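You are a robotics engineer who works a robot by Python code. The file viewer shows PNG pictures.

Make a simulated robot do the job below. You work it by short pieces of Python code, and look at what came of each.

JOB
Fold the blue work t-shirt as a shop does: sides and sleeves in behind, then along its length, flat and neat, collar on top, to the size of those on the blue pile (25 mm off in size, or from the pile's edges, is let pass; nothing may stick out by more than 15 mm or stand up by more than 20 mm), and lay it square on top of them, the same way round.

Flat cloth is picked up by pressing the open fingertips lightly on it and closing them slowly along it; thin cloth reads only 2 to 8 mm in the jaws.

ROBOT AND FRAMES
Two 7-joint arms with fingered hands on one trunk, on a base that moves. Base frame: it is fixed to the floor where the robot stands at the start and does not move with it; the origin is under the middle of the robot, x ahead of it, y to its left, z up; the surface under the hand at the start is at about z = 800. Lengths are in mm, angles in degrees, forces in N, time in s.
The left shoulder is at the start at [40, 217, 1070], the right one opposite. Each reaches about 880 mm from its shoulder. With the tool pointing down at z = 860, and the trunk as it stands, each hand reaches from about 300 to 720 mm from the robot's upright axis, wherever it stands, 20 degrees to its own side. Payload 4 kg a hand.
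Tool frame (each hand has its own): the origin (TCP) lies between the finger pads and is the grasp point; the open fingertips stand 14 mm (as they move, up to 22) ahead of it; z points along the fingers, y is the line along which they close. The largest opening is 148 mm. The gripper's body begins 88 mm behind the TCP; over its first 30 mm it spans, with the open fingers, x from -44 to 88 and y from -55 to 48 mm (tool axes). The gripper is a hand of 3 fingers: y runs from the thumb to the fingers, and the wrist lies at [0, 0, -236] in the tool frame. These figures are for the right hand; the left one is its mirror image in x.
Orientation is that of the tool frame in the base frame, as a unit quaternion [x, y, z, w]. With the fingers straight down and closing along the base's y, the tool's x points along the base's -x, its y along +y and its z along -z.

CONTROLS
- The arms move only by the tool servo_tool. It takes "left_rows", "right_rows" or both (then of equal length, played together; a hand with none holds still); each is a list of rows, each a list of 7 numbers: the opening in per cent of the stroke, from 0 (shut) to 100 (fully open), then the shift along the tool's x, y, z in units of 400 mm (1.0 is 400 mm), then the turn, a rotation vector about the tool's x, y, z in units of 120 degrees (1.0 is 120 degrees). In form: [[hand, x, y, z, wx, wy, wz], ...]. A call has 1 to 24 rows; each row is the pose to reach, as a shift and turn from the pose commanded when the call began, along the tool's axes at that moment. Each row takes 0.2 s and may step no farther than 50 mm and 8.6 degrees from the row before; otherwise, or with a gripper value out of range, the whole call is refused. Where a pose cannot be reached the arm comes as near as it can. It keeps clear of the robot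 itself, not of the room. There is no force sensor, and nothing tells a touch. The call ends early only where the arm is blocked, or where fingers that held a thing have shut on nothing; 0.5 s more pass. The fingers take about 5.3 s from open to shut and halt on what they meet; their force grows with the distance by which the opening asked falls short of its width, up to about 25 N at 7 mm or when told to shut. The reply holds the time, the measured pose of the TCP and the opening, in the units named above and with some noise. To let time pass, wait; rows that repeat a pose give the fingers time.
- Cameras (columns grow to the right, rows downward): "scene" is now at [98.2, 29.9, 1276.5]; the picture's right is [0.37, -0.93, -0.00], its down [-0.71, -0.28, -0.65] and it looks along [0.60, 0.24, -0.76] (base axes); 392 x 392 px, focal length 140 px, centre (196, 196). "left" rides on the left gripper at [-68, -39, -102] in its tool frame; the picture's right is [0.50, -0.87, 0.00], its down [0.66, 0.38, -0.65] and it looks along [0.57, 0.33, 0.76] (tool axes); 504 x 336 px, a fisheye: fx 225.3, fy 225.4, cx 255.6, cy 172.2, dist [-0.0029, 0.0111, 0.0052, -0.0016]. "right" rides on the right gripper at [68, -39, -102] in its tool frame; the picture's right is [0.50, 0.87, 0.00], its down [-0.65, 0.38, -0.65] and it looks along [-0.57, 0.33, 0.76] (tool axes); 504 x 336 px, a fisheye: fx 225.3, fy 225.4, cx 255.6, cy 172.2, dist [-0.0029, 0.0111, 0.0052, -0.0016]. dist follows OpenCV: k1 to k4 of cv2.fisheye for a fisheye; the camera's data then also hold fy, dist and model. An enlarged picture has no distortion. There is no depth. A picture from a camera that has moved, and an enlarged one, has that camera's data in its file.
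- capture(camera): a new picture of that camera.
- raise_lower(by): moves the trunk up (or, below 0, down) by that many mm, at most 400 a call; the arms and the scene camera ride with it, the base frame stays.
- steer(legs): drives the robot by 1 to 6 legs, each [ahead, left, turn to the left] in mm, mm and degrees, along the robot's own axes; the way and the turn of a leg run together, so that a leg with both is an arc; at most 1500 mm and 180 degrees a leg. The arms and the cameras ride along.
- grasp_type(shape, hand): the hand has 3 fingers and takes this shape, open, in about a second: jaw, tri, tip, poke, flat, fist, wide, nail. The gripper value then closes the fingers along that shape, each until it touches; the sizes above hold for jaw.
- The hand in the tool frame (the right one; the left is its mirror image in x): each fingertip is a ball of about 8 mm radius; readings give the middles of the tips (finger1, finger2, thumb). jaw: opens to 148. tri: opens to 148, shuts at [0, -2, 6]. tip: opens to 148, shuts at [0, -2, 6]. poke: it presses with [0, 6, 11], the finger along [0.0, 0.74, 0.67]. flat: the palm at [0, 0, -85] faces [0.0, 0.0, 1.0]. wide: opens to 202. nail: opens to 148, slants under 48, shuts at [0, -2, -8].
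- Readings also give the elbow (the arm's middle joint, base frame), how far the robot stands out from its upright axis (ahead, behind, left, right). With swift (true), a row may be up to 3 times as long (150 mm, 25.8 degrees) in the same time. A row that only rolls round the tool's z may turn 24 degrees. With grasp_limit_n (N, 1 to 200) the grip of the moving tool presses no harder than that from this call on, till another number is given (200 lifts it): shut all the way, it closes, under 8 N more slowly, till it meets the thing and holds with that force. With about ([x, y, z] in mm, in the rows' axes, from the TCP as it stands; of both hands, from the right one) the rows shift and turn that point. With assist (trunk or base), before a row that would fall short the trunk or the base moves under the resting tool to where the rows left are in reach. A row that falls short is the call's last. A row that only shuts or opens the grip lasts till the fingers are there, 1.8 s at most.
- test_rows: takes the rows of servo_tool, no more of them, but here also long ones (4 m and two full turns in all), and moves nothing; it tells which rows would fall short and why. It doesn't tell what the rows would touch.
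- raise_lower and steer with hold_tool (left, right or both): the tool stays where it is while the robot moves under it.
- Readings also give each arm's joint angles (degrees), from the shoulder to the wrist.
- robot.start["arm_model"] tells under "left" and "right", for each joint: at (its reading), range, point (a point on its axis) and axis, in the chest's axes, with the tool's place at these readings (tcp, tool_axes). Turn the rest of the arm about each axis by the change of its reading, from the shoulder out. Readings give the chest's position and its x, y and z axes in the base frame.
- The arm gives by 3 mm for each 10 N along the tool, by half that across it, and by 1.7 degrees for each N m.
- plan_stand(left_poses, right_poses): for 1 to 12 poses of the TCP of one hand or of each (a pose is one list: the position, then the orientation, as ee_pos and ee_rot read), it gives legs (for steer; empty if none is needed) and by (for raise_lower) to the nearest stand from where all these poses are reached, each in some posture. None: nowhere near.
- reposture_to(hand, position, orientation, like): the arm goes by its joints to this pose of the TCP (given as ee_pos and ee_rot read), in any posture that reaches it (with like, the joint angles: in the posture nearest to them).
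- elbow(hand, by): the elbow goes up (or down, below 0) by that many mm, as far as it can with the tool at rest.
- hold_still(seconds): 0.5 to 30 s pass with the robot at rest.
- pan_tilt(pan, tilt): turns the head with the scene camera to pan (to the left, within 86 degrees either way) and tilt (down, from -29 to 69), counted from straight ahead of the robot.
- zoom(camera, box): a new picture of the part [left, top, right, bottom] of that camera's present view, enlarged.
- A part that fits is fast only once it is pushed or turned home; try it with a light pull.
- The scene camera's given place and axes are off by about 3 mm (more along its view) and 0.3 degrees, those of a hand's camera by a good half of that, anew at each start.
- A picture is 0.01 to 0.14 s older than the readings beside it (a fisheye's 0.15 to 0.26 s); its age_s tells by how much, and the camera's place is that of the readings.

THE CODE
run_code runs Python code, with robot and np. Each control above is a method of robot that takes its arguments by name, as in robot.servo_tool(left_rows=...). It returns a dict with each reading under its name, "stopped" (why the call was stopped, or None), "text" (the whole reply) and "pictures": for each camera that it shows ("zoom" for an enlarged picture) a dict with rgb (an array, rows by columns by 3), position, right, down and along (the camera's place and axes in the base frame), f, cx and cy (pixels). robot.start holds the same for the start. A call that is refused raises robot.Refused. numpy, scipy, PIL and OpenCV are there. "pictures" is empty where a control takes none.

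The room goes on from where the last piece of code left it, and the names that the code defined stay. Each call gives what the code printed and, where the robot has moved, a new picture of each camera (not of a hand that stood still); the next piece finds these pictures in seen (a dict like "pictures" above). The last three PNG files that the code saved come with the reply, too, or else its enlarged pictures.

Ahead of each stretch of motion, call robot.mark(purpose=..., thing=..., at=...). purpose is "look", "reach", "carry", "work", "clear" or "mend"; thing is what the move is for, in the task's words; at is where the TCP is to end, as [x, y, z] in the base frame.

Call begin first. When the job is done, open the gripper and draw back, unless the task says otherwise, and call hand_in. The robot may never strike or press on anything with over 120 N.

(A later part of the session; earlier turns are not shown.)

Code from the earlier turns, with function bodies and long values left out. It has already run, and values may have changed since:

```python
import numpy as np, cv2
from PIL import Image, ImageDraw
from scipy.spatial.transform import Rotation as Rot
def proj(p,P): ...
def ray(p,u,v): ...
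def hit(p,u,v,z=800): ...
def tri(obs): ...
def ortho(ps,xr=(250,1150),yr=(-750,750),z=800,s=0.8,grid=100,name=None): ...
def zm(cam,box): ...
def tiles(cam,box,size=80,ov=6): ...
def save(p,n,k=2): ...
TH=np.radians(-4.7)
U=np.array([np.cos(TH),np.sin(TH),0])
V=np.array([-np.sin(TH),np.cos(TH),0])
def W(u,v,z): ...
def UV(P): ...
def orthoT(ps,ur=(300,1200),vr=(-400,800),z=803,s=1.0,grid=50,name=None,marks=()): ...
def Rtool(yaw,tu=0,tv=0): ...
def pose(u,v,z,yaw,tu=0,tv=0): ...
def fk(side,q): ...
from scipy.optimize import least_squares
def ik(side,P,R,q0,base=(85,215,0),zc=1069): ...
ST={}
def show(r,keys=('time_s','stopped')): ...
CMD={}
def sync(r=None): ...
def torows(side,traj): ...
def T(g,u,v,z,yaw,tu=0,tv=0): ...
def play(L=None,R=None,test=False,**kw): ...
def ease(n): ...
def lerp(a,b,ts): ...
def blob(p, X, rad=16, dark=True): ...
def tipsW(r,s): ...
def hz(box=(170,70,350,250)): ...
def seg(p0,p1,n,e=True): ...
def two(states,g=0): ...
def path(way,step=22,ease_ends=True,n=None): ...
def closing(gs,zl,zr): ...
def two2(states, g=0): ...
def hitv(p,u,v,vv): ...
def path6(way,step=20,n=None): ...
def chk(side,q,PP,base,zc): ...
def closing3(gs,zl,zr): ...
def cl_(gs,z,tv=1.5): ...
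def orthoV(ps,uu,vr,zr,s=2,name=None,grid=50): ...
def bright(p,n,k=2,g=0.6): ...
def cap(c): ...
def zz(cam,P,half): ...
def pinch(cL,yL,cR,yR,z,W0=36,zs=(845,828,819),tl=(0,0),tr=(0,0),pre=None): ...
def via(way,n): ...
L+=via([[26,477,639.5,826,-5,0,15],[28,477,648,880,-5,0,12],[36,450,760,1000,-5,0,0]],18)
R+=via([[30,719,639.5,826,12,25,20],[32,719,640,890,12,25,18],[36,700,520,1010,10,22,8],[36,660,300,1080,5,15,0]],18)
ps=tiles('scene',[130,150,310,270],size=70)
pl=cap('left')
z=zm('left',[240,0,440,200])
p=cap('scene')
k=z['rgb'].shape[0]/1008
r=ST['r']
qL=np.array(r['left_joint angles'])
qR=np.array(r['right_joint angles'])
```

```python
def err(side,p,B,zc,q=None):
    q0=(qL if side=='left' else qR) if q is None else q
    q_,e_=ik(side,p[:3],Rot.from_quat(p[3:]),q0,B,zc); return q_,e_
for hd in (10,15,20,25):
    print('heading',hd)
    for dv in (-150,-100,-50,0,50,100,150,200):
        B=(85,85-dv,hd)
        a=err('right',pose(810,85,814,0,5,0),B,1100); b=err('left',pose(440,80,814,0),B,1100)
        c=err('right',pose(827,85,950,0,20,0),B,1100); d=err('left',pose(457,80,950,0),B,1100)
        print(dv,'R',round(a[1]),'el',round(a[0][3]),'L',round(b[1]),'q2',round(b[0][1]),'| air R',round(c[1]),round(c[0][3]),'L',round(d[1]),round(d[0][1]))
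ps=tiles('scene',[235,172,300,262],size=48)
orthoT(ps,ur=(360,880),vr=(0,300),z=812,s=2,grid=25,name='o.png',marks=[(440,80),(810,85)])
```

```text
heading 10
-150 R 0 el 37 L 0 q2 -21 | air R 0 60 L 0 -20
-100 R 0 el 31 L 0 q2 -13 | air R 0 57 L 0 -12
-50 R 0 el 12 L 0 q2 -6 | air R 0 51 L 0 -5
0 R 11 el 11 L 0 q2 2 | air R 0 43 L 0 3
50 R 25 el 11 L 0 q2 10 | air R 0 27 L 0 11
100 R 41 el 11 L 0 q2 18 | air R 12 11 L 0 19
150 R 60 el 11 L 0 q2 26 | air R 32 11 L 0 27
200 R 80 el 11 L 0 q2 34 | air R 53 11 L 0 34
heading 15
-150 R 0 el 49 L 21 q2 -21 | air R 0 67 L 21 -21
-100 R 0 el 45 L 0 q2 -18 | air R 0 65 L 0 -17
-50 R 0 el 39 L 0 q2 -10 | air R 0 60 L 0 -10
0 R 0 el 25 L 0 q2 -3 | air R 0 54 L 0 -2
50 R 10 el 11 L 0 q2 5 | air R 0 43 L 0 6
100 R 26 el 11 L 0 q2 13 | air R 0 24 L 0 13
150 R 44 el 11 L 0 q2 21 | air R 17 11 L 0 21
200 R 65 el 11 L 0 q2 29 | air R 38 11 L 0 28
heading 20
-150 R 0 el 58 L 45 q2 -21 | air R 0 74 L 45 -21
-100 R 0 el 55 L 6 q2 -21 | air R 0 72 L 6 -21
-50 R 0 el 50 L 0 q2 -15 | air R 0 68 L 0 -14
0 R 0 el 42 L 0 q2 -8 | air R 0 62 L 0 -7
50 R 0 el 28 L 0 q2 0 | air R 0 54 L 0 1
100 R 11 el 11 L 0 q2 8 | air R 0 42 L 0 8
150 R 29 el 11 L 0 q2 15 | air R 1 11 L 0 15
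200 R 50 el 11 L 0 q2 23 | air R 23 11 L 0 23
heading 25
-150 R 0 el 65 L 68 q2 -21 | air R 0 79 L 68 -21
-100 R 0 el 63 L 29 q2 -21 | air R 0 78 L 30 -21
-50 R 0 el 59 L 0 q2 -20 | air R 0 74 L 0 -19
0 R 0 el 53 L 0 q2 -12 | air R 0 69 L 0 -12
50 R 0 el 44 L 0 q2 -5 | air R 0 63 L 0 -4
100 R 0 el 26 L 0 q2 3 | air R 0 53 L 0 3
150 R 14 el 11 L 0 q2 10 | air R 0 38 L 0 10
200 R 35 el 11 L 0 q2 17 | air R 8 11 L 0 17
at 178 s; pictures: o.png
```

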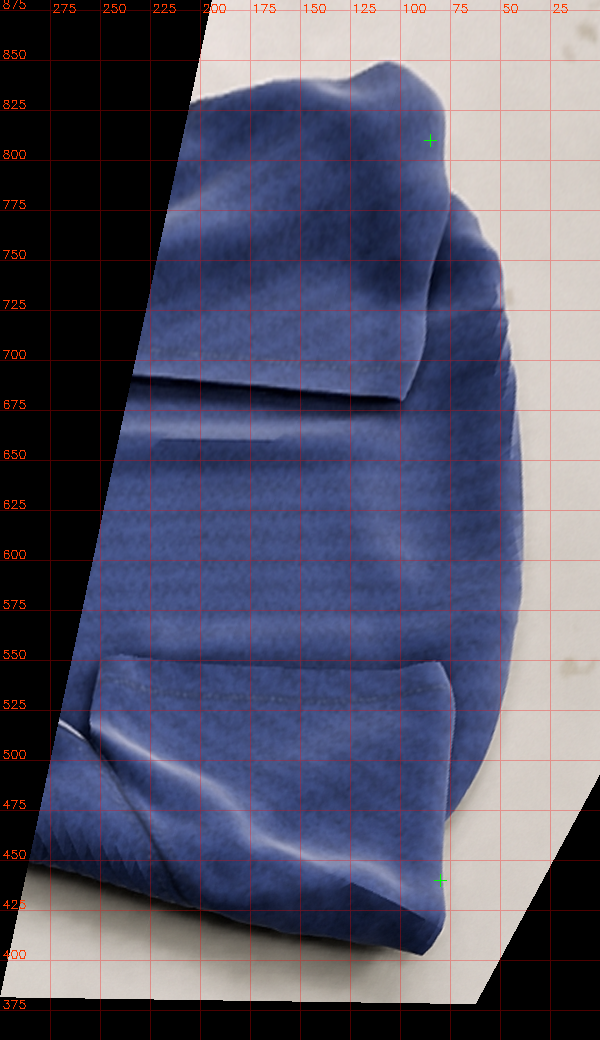

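```python
def leg_to(u,v,hd,r=None):
    r=r or ST['r']; x,y,h=r['robot x, y, heading']
    tgt=W(u,v,0)[:2]; th=np.radians(hd+np.degrees(TH)-h)
    d=tgt-np.array([x,y]); a=-np.radians(h)-th/2
    d=np.array([[np.cos(a),-np.sin(a)],[np.sin(a),np.cos(a)]])@d
    if abs(th)>1e-3: d=d*(th/2)/np.sin(th/2)
    return [float(d[0]),float(d[1]),float(np.degrees(th))]
lg=leg_to(80,95,22); print(lg,np.degrees(TH))
robot.mark(purpose="mend", thing="blue work t-shirt: take it by the shoulders to shake it out", at=[float(x) for x in W(445,82,814)])
r=robot.steer(legs=[lg]); show(r); sync()
p=cap('scene'); save(p,'s.png',2)
```

```text
[-72.21428389389486, -349.18396796787783, 22.5] -4.7
t 180.8 stopped None base [74.1 97.3] 16.9 chest z 1134.9
left uvz [293.5 527.9 999.6] w 50.4 tips [[-29.7, 16.7, 7.2], [28.5, 16.7, 6.6], [-0.2, -34.2, 5.3]] q [128.1, 65.8, -115.3, 127.7, -106.8, 107.8, -70.5]
right uvz [ 663.8  183.2 1080.1] w 52.3 tips [[30.2, 17.3, 6.7], [-29.9, 16.8, 6.2], [0.1, -33.8, 6.1]] q [111.5, 28.6, -91.9, 88.0, -120.5, 111.1, 107.5]
at 181 s; pictures: scene, right, left, s.png
```

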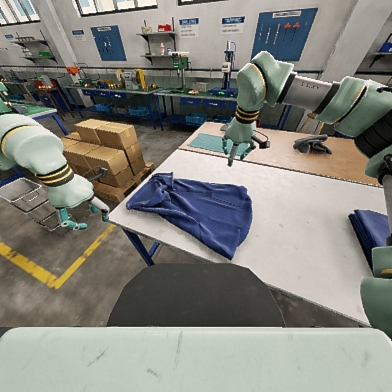

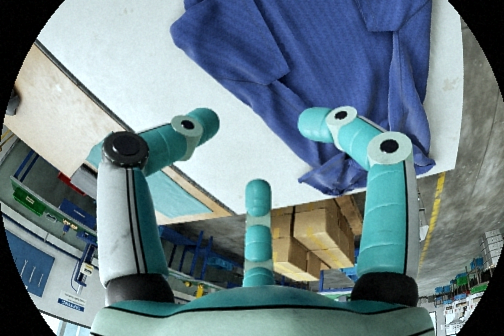

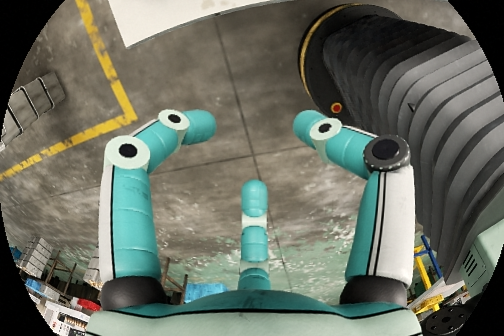

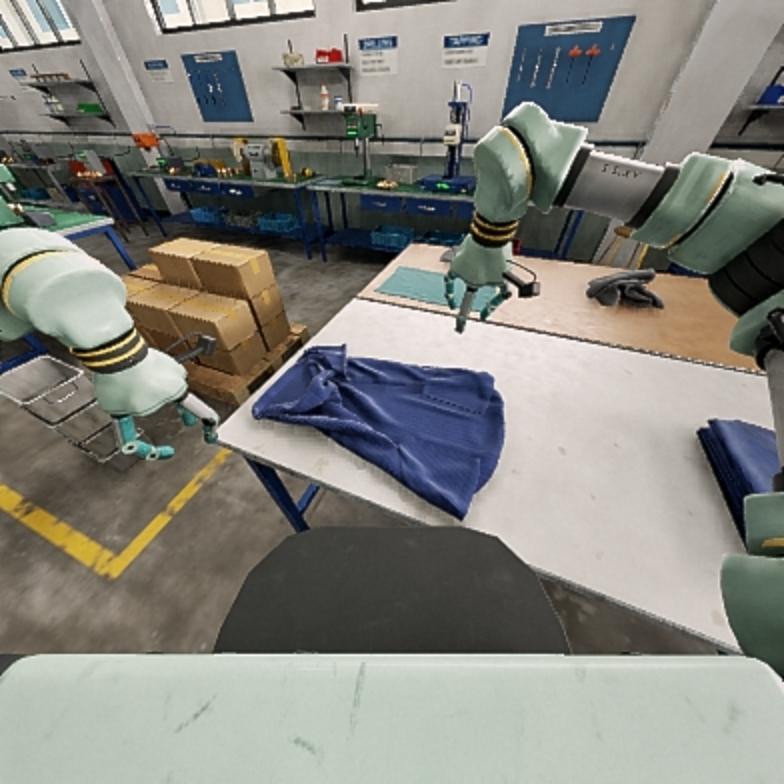

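```python
ps=tiles('scene',[200,176,260,266],size=46)
orthoT(ps,ur=(360,880),vr=(0,300),z=812,s=2,grid=25,name='o.png',marks=[(445,80),(798,82)])
def getpose(side):
    P,R=CMD[side]; z=R.apply([0,0,1]); 
    def f(x): return (Rtool(*x)*R.inv()).as_rotvec()
    y=R.apply([0,1,0]); y0=np.degrees(np.arctan2(-y@U,y@V))
    x=least_squares(f,[y0,0,0]).x
    return list(UV(P))+list(x)
print(np.round(getpose('left'),1),np.round(getpose('right'),1))
print(UV(hit(p,30,205,0)))
```

```text
[293.5 527.9 999.6  17.4   0.    0. ] [ 663.8  183.2 1080.1   28.2   13.7    5.9]
[ 490.1 2541.8    0. ]
at 181 s; pictures: o.png
```

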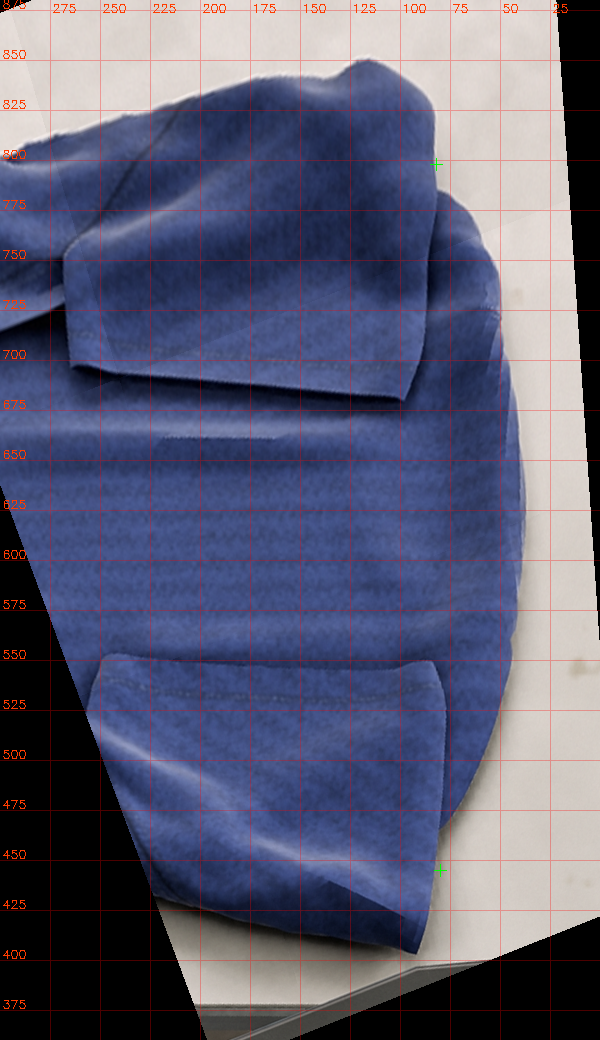

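```python
cL=(443,87); cR=(797,90); yL=-8; yR=3
L=via([[36]+getpose('left'),[34,410,330,985,8,0,0],[34,443,130,925,-5,0,0],[34,443,87,870,yL,0,0]],17)
R=via([[36]+getpose('right'),[34,770,105,975,10,8,2],[34,797,90,870,yR,4,0]],17)
r=play(L,R,test=True)
if 'every row' in r['text']:
    r=play(L,R)
    Lp,Rp=pinch(cL,yL,cR,yR,(813.6,814.0),W0=34,zs=(846,829,820),tr=(4,0))
    play(Lp,Rp,test=True)
    hz((130,20,380,270))
```

```text
every row is in reach
left fingertips at the last pose, as now bent (base frame): [[480.0, 61.0, 864.0], [424.0, 74.0, 864.0], [441.0, 18.0, 864.0]]
right fingertips at the last pose, as now bent (base frame): [[773.0, 44.0, 862.0], [833.0, 42.0, 866.0], [802.0, -8.0, 864.0]]
t 185.5 stopped None base [74.1 97.3] 16.9 chest z 1135.1
left uvz [442.9  87.7 870.5] w 49.7 tips [[-29.7, 16.7, 7.2], [28.5, 16.7, 6.6], [0.5, -33.3, 6.0]] q [99.9, -11.5, -104.4, 99.7, -108.1, 86.1, -35.8]
right uvz [797.8  91.8 869.5] w 51.0 tips [[29.7, 17.1, 5.9], [-29.2, 16.5, 6.2], [-0.2, -33.4, 5.6]] q [89.4, 26.2, -95.4, 49.9, -120.1, 99.0, 102.0]
TEXT ["left joints allow a turn about the tool's z of: [130.0, -240.0]", "right joints allow a turn about the tool's z of: [80.0, -270.0]"]
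every row is in reach
left fingertips at the last pose, as now bent (base frame): [[483.0, 73.0, 808.0], [426.0, 85.0, 808.0], [444.0, 30.0, 808.0]]
right fingertips at the last pose, as now bent (base frame): [[775.0, 55.0, 806.0], [833.0, 54.0, 810.0], [802.0, 5.0, 808.0]]
at 186 s; pictures: scene, right, left, hz.png
```

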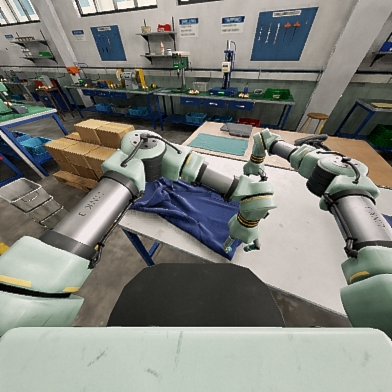

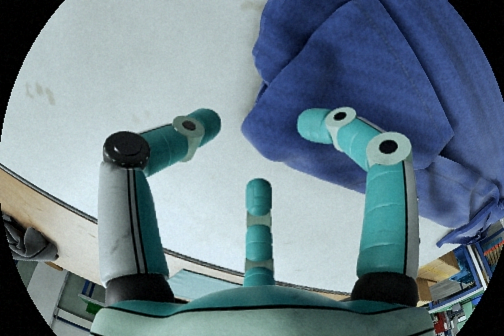

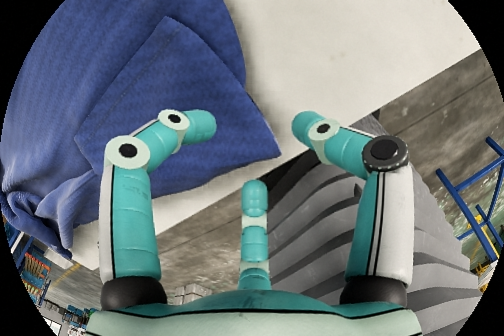

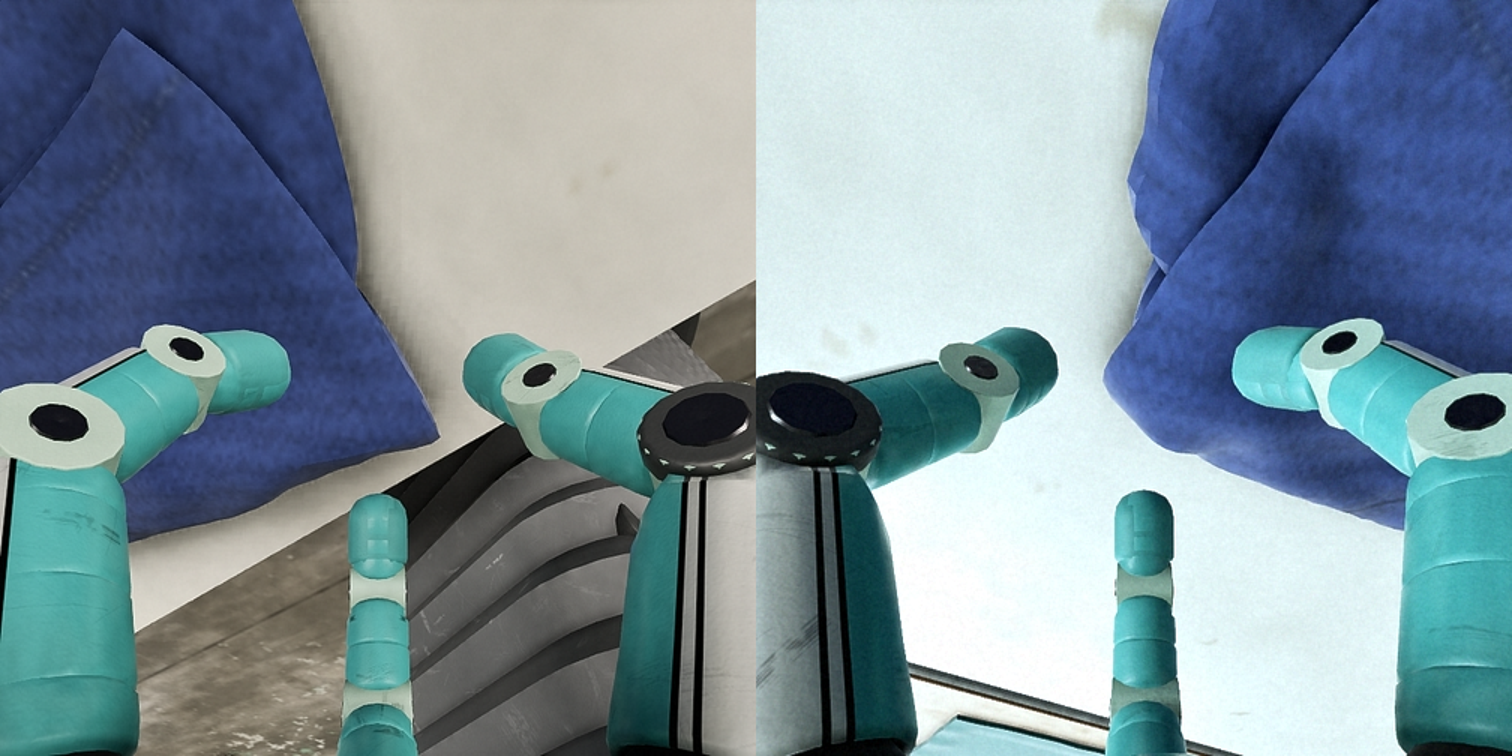

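```python
def land(side,c,yaw,z=812,tu=0,tv=0,W0=34):
    rr=8+0.74*W0; tips=np.array([[0.87*rr,0.5*rr,6],[-0.87*rr,0.5*rr,6],[0,-rr,6]])
    P=W(c[0],c[1],814)+Rtool(yaw,tu,tv).apply(tips); return [tuple(UV(x)[:2]) for x in P]
def handortho(cL,yL,cR,yR,z=812,W0=34,half=90,s=3,name='ho.png'):
    ims=[]
    for side,c,y in (('left',cL,yL),('right',cR,yR)):
        if c is None: continue
        q=zz(side,W(c[0],c[1],z),110) if False else cap(side)
        orthoT(q,ur=(c[0]-half,c[0]+half),vr=(c[1]-half,c[1]+half),z=z,s=s,grid=25,name='_t.png',marks=land(side,c,y,W0=W0)+[tuple(c)])
        ims.append(np.array(Image.open('_t.png')))
    import os; os.remove('_t.png')
    Image.fromarray(np.concatenate(ims,1)).save(name)
handortho(cL,yL,cR,yR,z=815)
```

```text
at 186 s; pictures: ho.png
```

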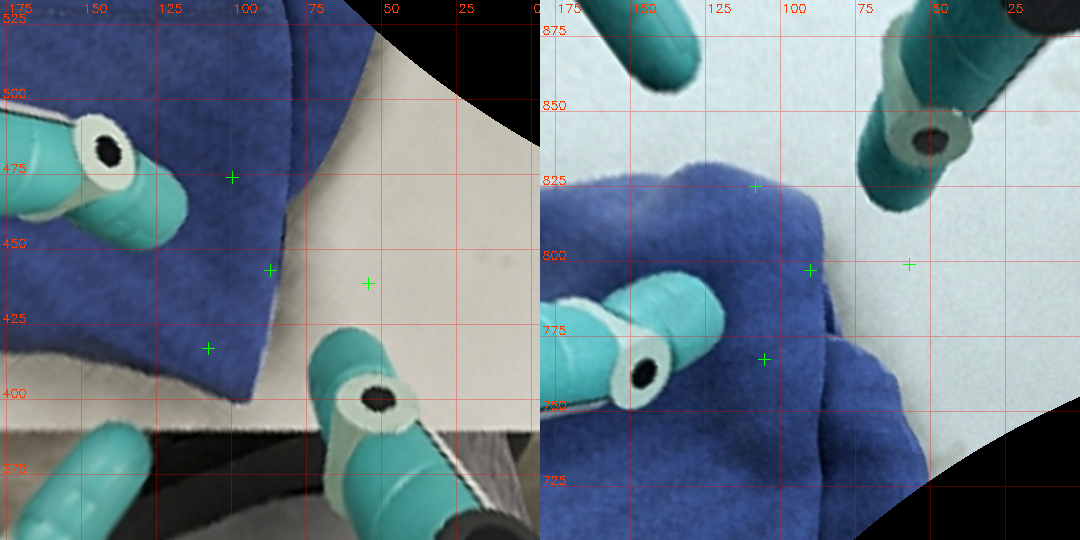

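```python
cL=(441,88); cR=(789,90)
Lp,Rp=pinch(cL,yL,cR,yR,(813.8,814.2),W0=34,zs=(846,829,820),tr=(4,0))
r=play(Lp,Rp)
hz()
```

```text
t 190.0 stopped None base [74.1 97.3] 16.9 chest z 1135.1
left uvz [442.5  99.3 816.6] w 6.0 tips [[-11.7, 6.8, 4.6], [10.9, 8.1, 5.0], [-0.5, -3.4, 5.1]] q [94.5, -10.9, -109.7, 99.3, -112.6, 81.8, -33.6]
right uvz [789.3 103.3 815.9] w 19.8 tips [[11.2, 5.0, 2.1], [-9.1, 4.4, 2.7], [0.2, -10.8, 2.9]] q [83.9, 24.7, -94.2, 49.2, -120.8, 93.5, 105.7]
TEXT ["left joints allow a turn about the tool's z of: [140.0, -240.0]", "right joints allow a turn about the tool's z of: [70.0, -280.0]"]
at 190 s; pictures: scene, right, left, hz.png
```

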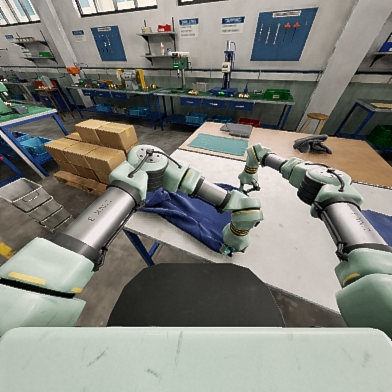

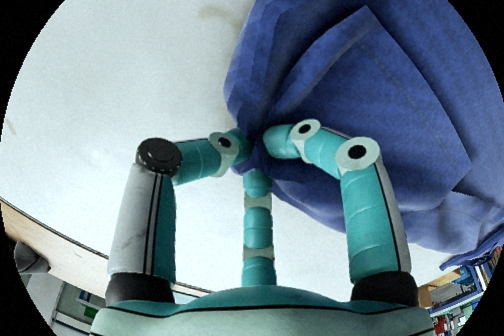

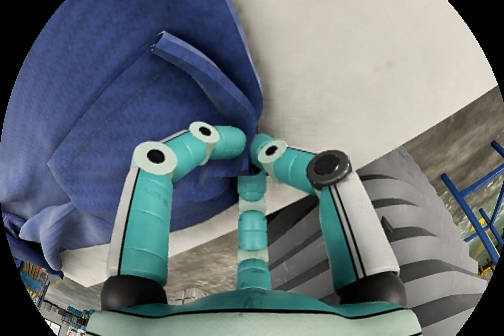

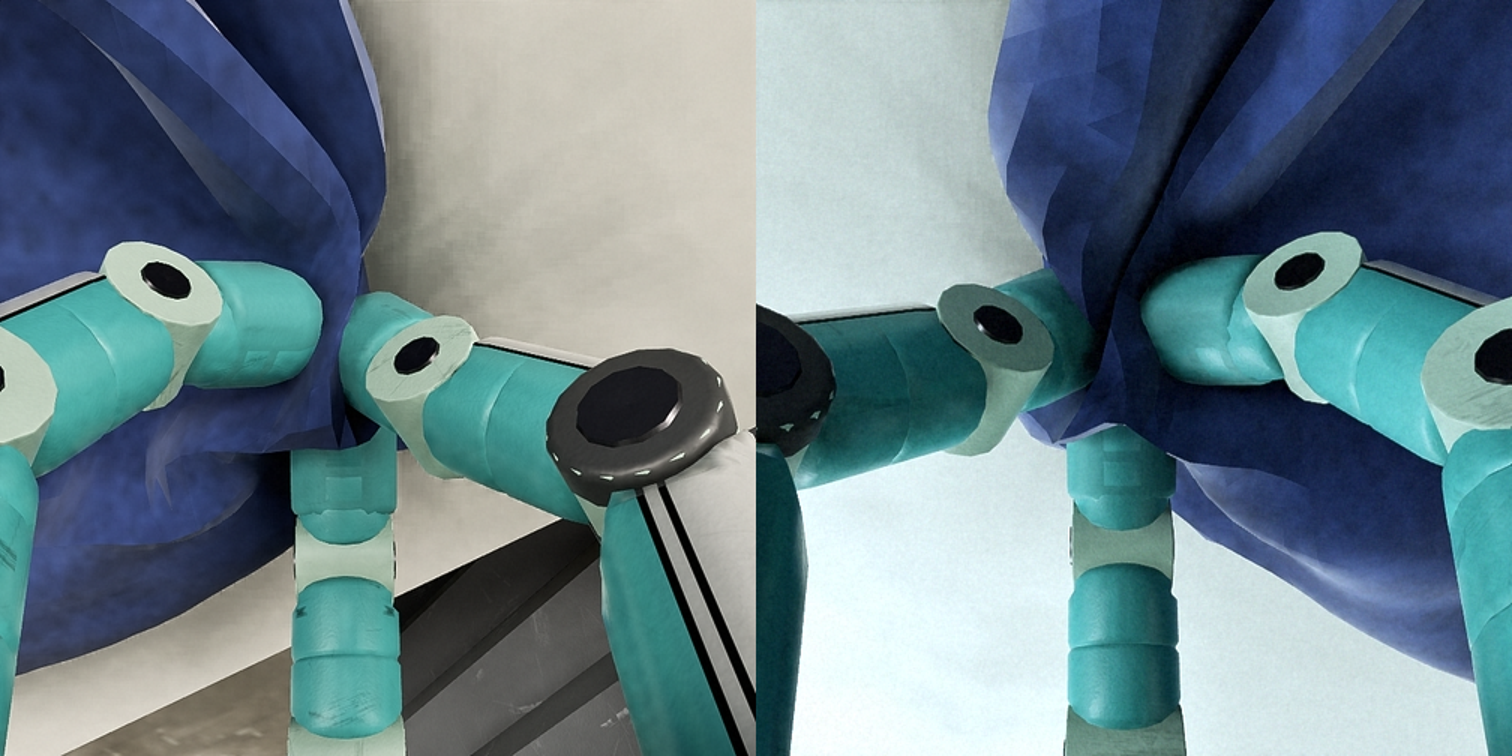

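```python
robot.mark(purpose="mend", thing="blue work t-shirt: lift by the shoulders so that it hangs straight", at=[float(x) for x in W(452,200,1150)])
a=getpose('left'); b=getpose('right')
L=via([[0]+a,[0,442,105,860,yL,0,0],[0,445,125,950,yL,0,0]],9)
R=via([[0]+b,[0,790,108,860,yR,5,0],[0,795,128,950,yR,10,0]],9)
r=play(L,R)
z=zm('scene',[120,130,290,300]); save(z,'z.png',2)
```

```text
t 192.4 stopped None base [74.1 97.3] 16.9 chest z 1135.1
left uvz [445.1 125.6 950.2] w 6.0 tips [[-11.7, 6.8, 4.6], [10.9, 8.1, 5.0], [-0.5, -3.4, 5.1]] q [108.9, -4.5, -99.2, 103.1, -100.6, 90.4, -42.4]
right uvz [795.1 130.1 950. ] w 19.2 tips [[10.6, 5.5, 2.2], [-9.1, 4.4, 2.7], [-0.4, -10.3, 2.6]] q [97.4, 24.4, -96.4, 55.9, -122.8, 102.5, 108.1]
TEXT ["left joints allow a turn about the tool's z of: [130.0, -250.0]", "right joints allow a turn about the tool's z of: [70.0, -280.0]"]
at 193 s; pictures: scene, right, left, z.png
```

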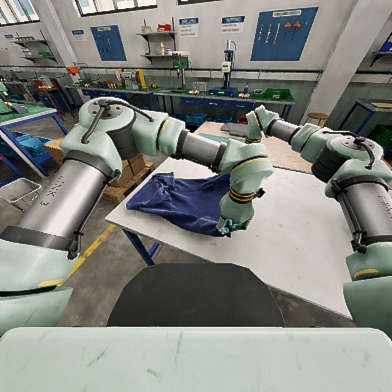

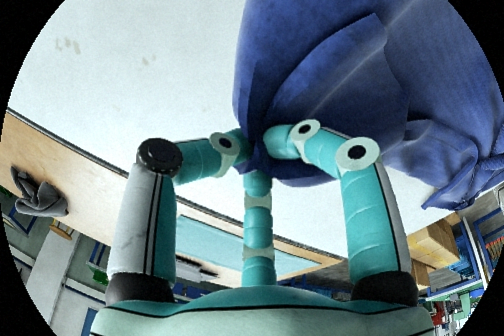

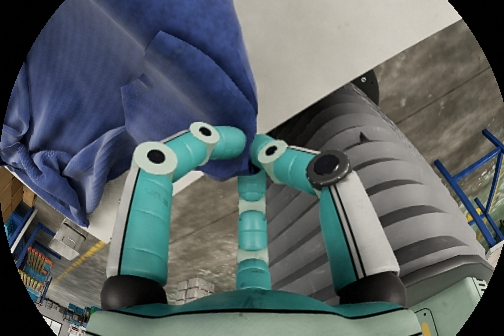

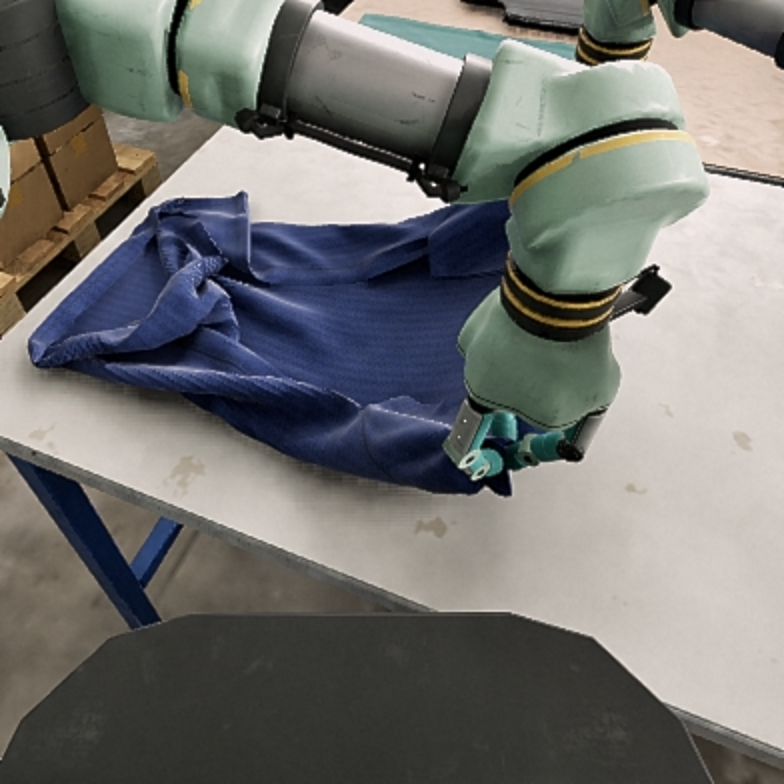

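```python
a=getpose('left'); b=getpose('right')
L=via([[0]+a,[0,455,180,1090,yL,5,0],[0,465,225,1240,yL,15,5]],13)
R=via([[0]+b,[0,806,182,1090,yR,22,0],[0,817,225,1240,yR,36,8]],13)
r=play(L,R,test=True)
if 'every row' in r['text']:
    r=play(L,R)
    r=robot.raise_lower(by=195); show(r); sync()
    p=cap('scene'); save(p,'s.png',2)
```

```text
every row is in reach
left fingertips at the last pose, as now bent (base frame): [[495.0, 191.0, 1240.0], [474.0, 198.0, 1234.0], [482.0, 184.0, 1235.0]]
right fingertips at the last pose, as now bent (base frame): [[826.0, 165.0, 1233.0], [841.0, 162.0, 1244.0], [833.0, 149.0, 1237.0]]
t 196.3 stopped None base [74.1 97.3] 16.9 chest z 1135.1
left uvz [ 464.4  225.8 1240.2] w 5.7 tips [[-11.7, 6.8, 4.6], [10.9, 8.1, 5.0], [-0.5, -3.4, 5.1]] q [141.1, 8.9, -94.0, 88.3, -91.9, 112.3, -78.1]
right uvz [ 817.   227.5 1240.5] w 18.7 tips [[10.6, 5.5, 2.2], [-9.0, 4.0, 2.7], [-0.4, -10.3, 2.6]] q [119.6, 7.5, -94.5, 35.9, -127.0, 101.5, 106.9]
TEXT ["left joints allow a turn about the tool's z of: [90.0, -250.0]", "right joints allow a turn about the tool's z of: [70.0, -280.0]"]
t 199.5 stopped None base [74.1 97.3] 16.9 chest z 1330.3
left uvz [ 465.4  225.8 1433.7] w 5.7 tips [[-11.7, 6.8, 4.6], [10.9, 8.1, 5.0], [-0.5, -3.4, 5.1]] q [140.3, 9.0, -92.9, 88.7, -93.1, 113.1, -77.7]
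right uvz [ 818.3  227.3 1434.1] w 18.7 tips [[10.6, 5.5, 2.2], [-9.0, 4.0, 2.7], [-0.4, -10.3, 2.6]] q [119.3, 7.8, -93.6, 36.7, -128.1, 101.9, 107.2]
at 200 s; pictures: scene, right, left, s.png
```

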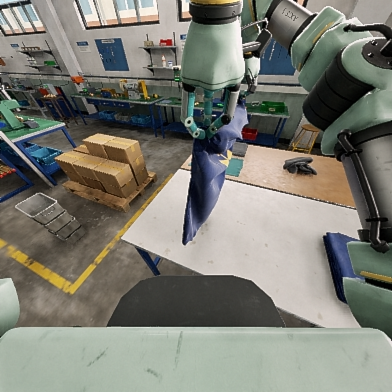

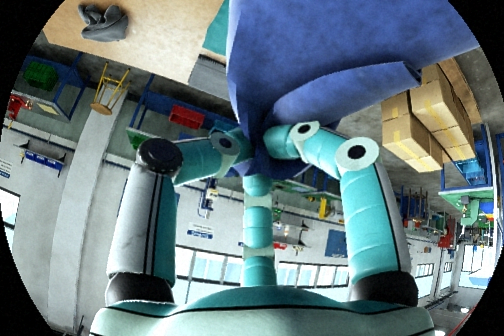

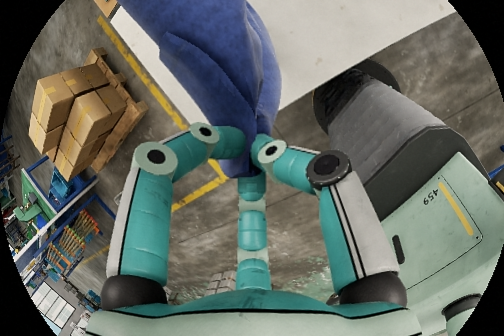

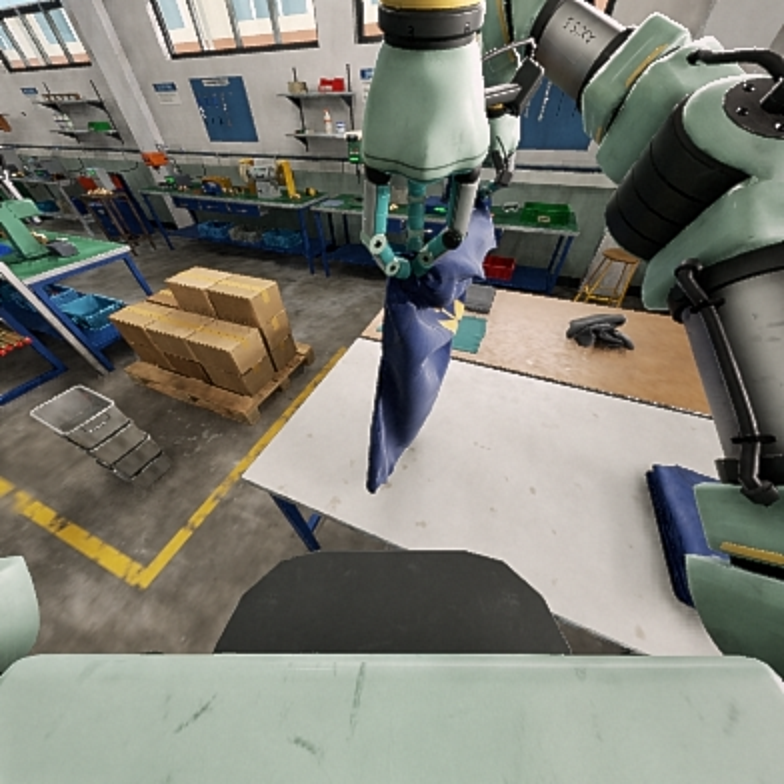

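```python
z=zm('scene',[150,100,300,250]); save(z,'z.png',2)
z2=zm('scene',[170,180,240,250]); save(z2,'z2.png',2)
pl=cap('left'); pr=cap('right')
Image.fromarray(np.concatenate([pl['rgb'],pr['rgb']],0)).resize((1008,1344),Image.LANCZOS).save('lr.png')
```

```text
at 201 s; pictures: z.png, z2.png, lr.png
```

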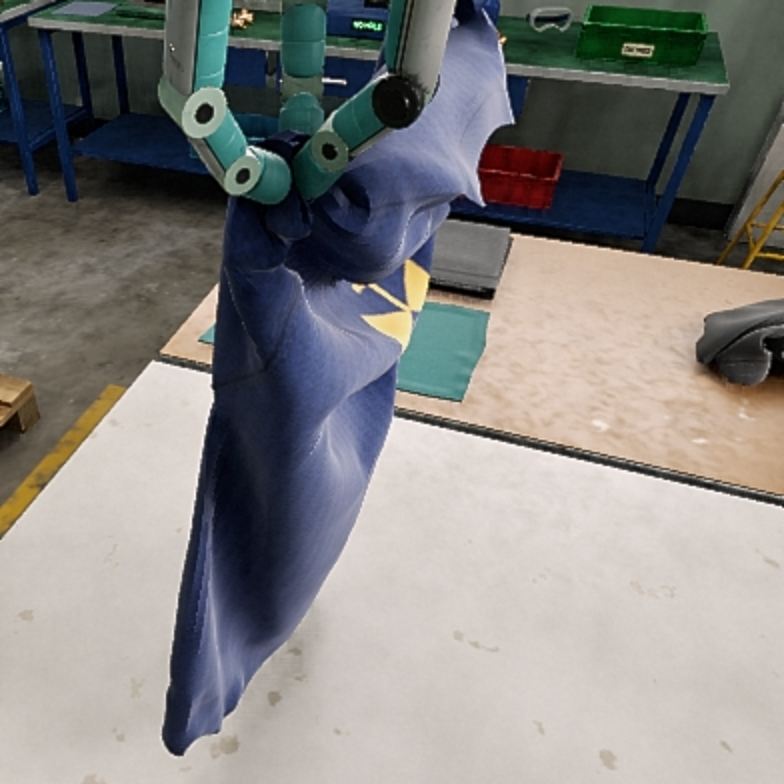

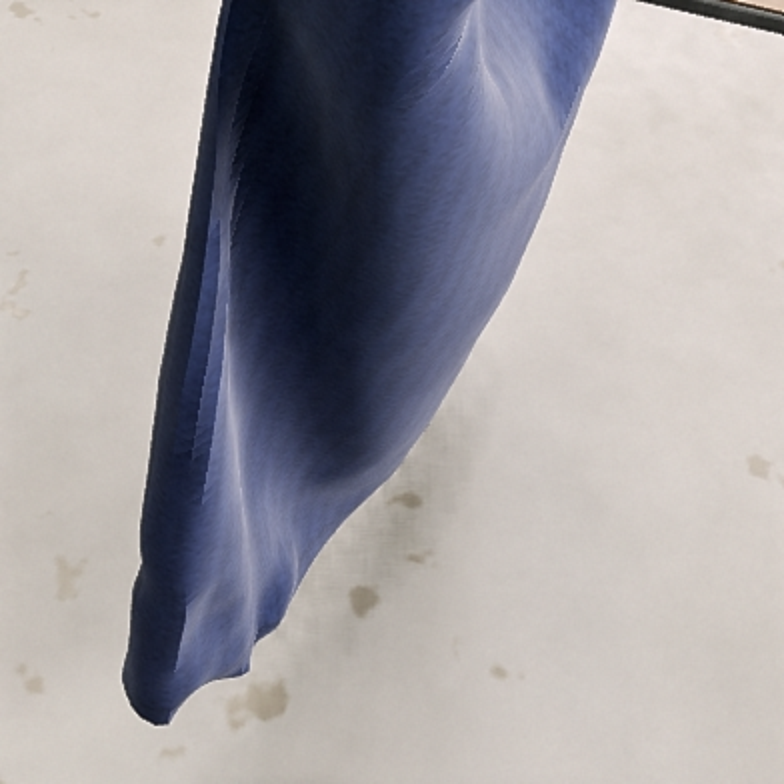

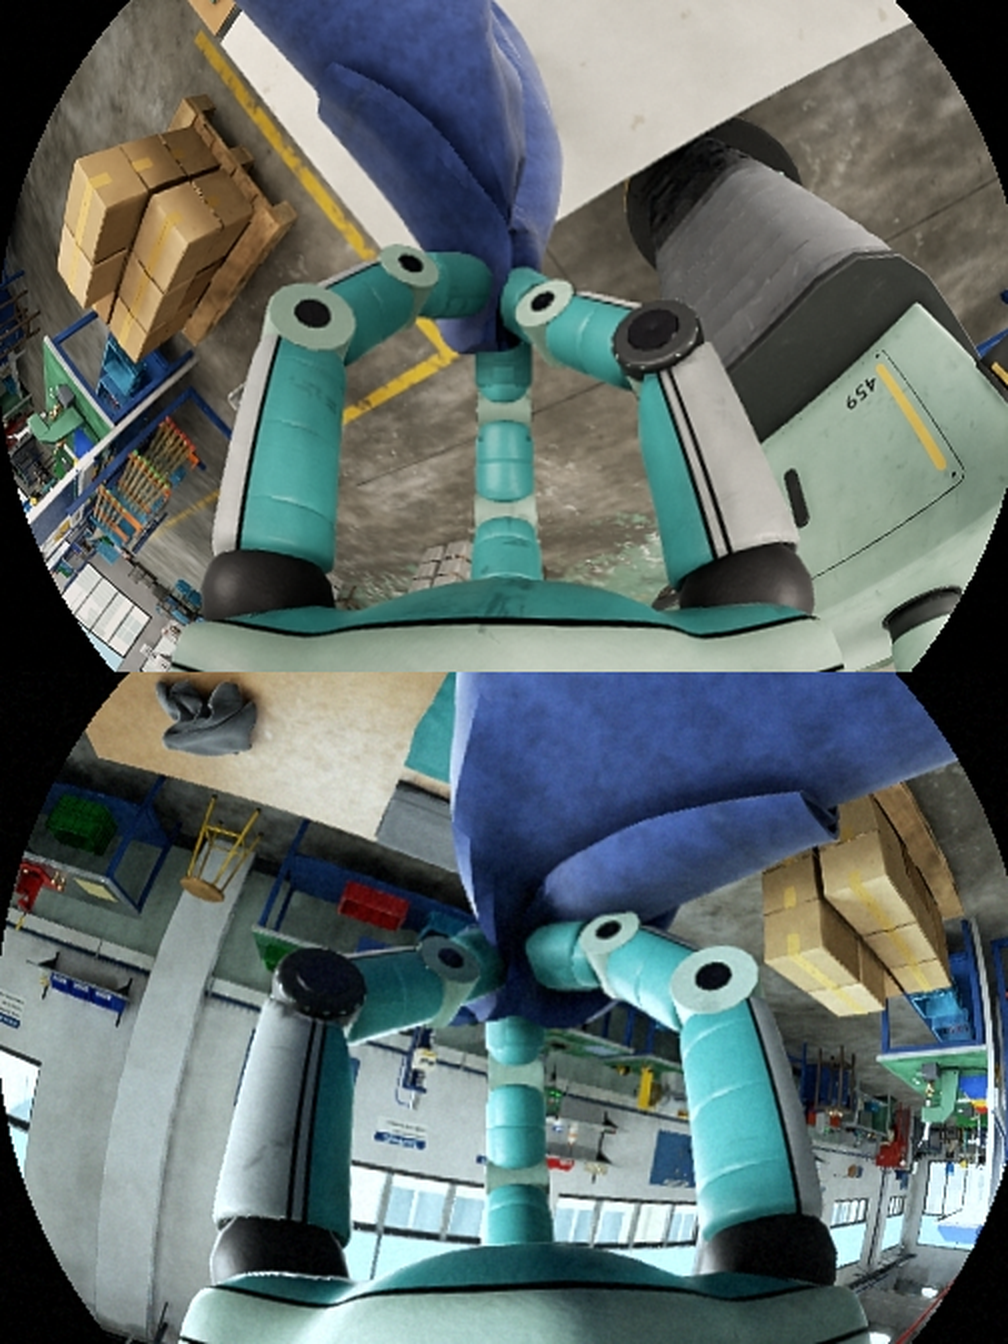

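```python
print(UV(hit(z2,165/784*z2['rgb'].shape[1],722/784*z2['rgb'].shape[0],805)))
robot.mark(purpose="mend", thing="blue work t-shirt: hang it beyond the table's end", at=[float(x) for x in W(465,810,1434)])
r=robot.steer(legs=[leg_to(72,682,21.6)]); show(r); sync()
z=zm('scene',[130,100,310,280]); save(z,'z.png',2)
```

```text
[484.8 329.4 805. ]
t 205.6 stopped None base [ 72.5 679.5] 16.5 chest z 1330.1
left uvz [ 462.7  804.1 1434.9] w 5.7 tips [[-11.7, 6.8, 4.6], [10.9, 8.1, 5.0], [-0.5, -3.4, 5.1]] q [140.3, 9.1, -92.8, 88.6, -93.1, 113.1, -77.7]
right uvz [ 815.1  802.8 1435.7] w 18.7 tips [[10.6, 5.5, 2.2], [-9.0, 4.0, 2.7], [-0.4, -10.3, 2.6]] q [119.4, 7.6, -93.7, 36.2, -127.9, 102.1, 106.8]
at 206 s; pictures: scene, right, left, z.png
```

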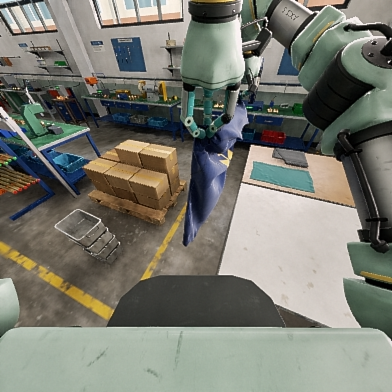

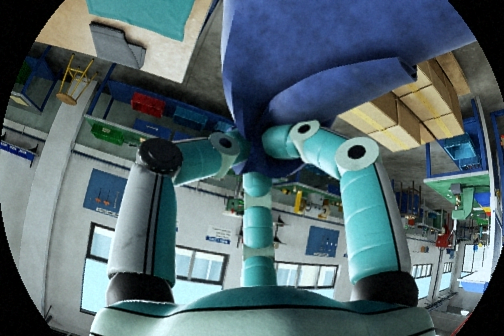

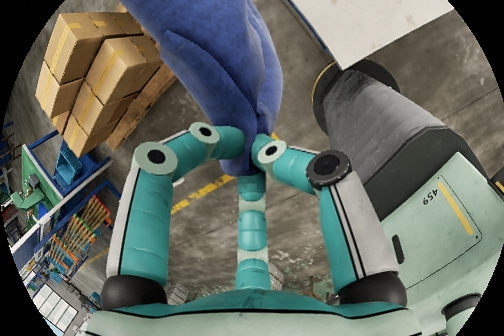

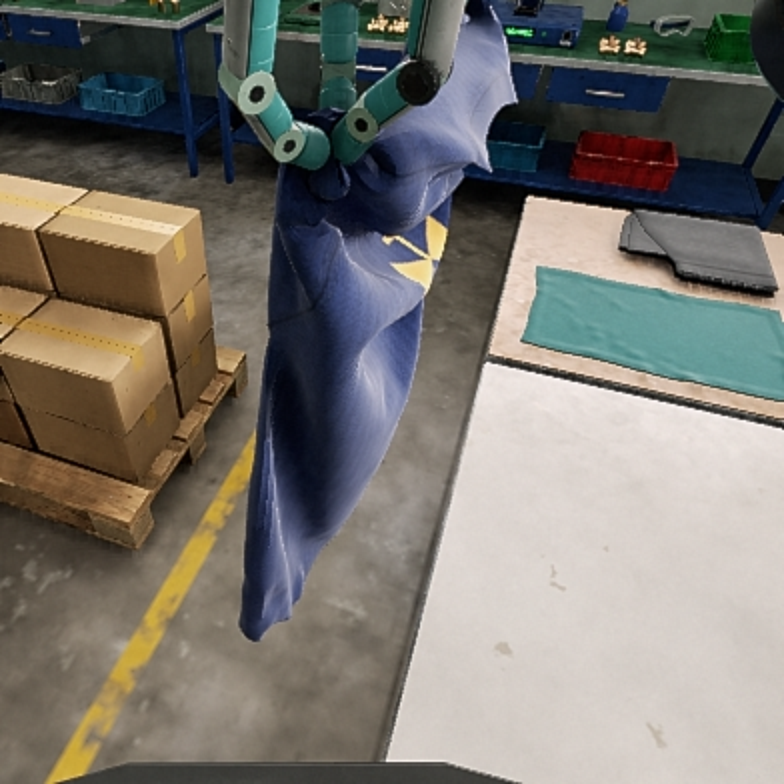

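```python
robot.mark(purpose="mend", thing="blue work t-shirt: draw it flat over the table's edge, face down", at=[float(x) for x in W(465,-140,830)])
r=robot.raise_lower(by=-215); show(r); sync()
a=getpose('left'); b=getpose('right')
L=via([[0]+a,[0,462,785,1060,yL,5,0],[0,462,735,950,yL,0,0],[0,462,640,915,yL,0,0]],14)
R=via([[0]+b,[0,815,785,1060,yR,24,4],[0,815,735,950,yR,15,0],[0,815,640,915,yR,10,0]],14)
r=play(L,R,test=True)
if 'every row' in r['text']:
    r=play(L,R)
    z=zm('scene',[130,120,310,300]); save(z,'z.png',2)
```

```text
t 209.2 stopped None base [ 72.5 679.4] 16.5 chest z 1115.4
left uvz [ 462.1  803.7 1220.5] w 5.7 tips [[-11.7, 6.8, 4.6], [10.9, 8.1, 5.0], [-0.5, -3.4, 5.1]] q [140.3, 9.1, -92.9, 88.4, -93.1, 113.1, -77.9]
right uvz [ 814.2  801.7 1221.8] w 18.7 tips [[10.6, 5.5, 2.2], [-9.0, 4.0, 2.7], [-0.4, -10.3, 2.6]] q [119.4, 7.4, -93.6, 35.5, -128.0, 102.2, 106.3]
every row is in reach
left fingertips at the last pose, as now bent (base frame): [[527.0, 605.0, 911.0], [505.0, 611.0, 911.0], [513.0, 597.0, 910.0]]
right fingertips at the last pose, as now bent (base frame): [[855.0, 576.0, 910.0], [874.0, 574.0, 912.0], [864.0, 561.0, 911.0]]
t 212.8 stopped None base [ 72.5 679.4] 16.5 chest z 1115.4
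left uvz [462.5 640.1 914.2] w 5.7 tips [[-11.7, 6.8, 4.6], [10.9, 8.1, 5.0], [-0.5, -3.4, 5.1]] q [106.3, -14.8, -99.3, 90.9, -101.5, 91.3, -43.6]
right uvz [814.8 640.  912.9] w 18.5 tips [[10.6, 5.5, 2.2], [-9.0, 4.0, 2.7], [-0.4, -10.3, 2.6]] q [95.9, 30.9, -96.6, 55.7, -121.9, 99.5, 102.7]
TEXT ["left joints allow a turn about the tool's z of: [120.0, -250.0]", "right joints allow a turn about the tool's z of: [80.0, -270.0]"]
at 213 s; pictures: scene, right, left, z.png
```

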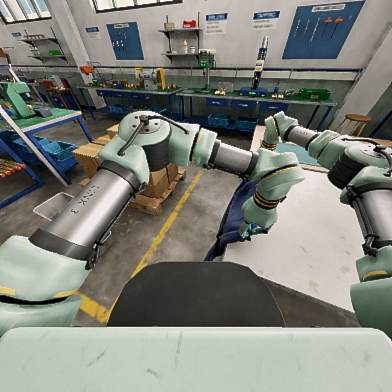

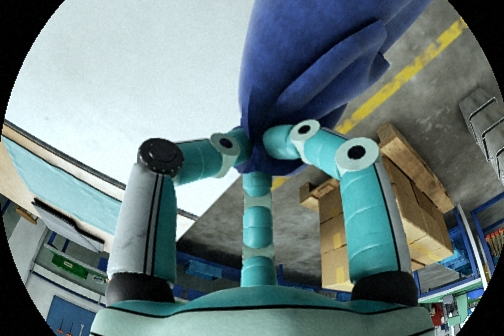

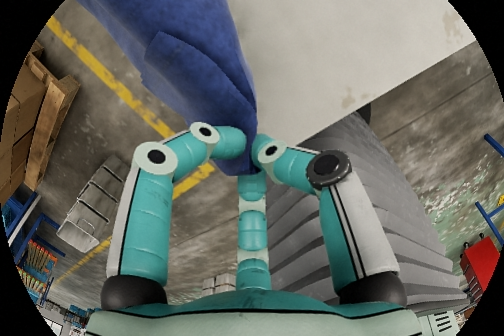

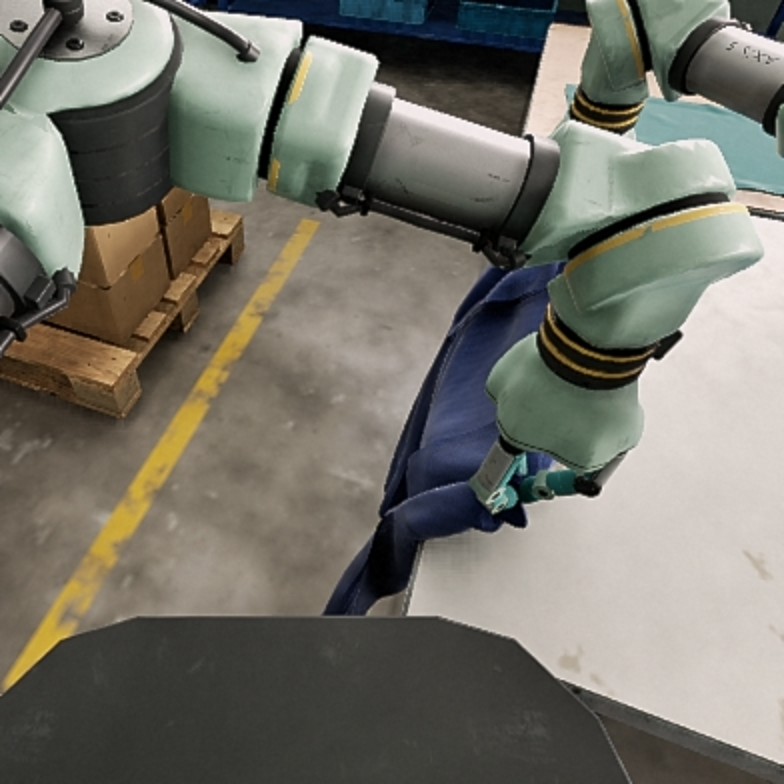

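```python
r=robot.steer(legs=[leg_to(74,-50,21.3)]); show(r); sync()
p=cap('scene'); save(p,'s.png',2)
ps=tiles('scene',[110,160,270,270],size=70)
orthoT(ps,ur=(330,950),vr=(-180,700),z=805,s=1.2,name='o.png')
```

```text
t 219.3 stopped None base [ 71.7 -32.8] 16.5 chest z 1115.4
left uvz [459.1 -73.3 914.3] w 5.7 tips [[-11.7, 6.8, 4.6], [10.9, 8.1, 5.0], [-0.5, -3.4, 5.1]] q [106.3, -14.7, -99.3, 90.9, -101.5, 91.3, -43.6]
right uvz [811.3 -74.1 913.2] w 18.5 tips [[10.6, 5.5, 2.2], [-9.0, 4.0, 2.7], [-0.4, -10.3, 2.6]] q [95.9, 30.8, -96.6, 55.6, -121.9, 99.5, 102.7]
at 220 s; pictures: scene, right, left, s.png, o.png
```

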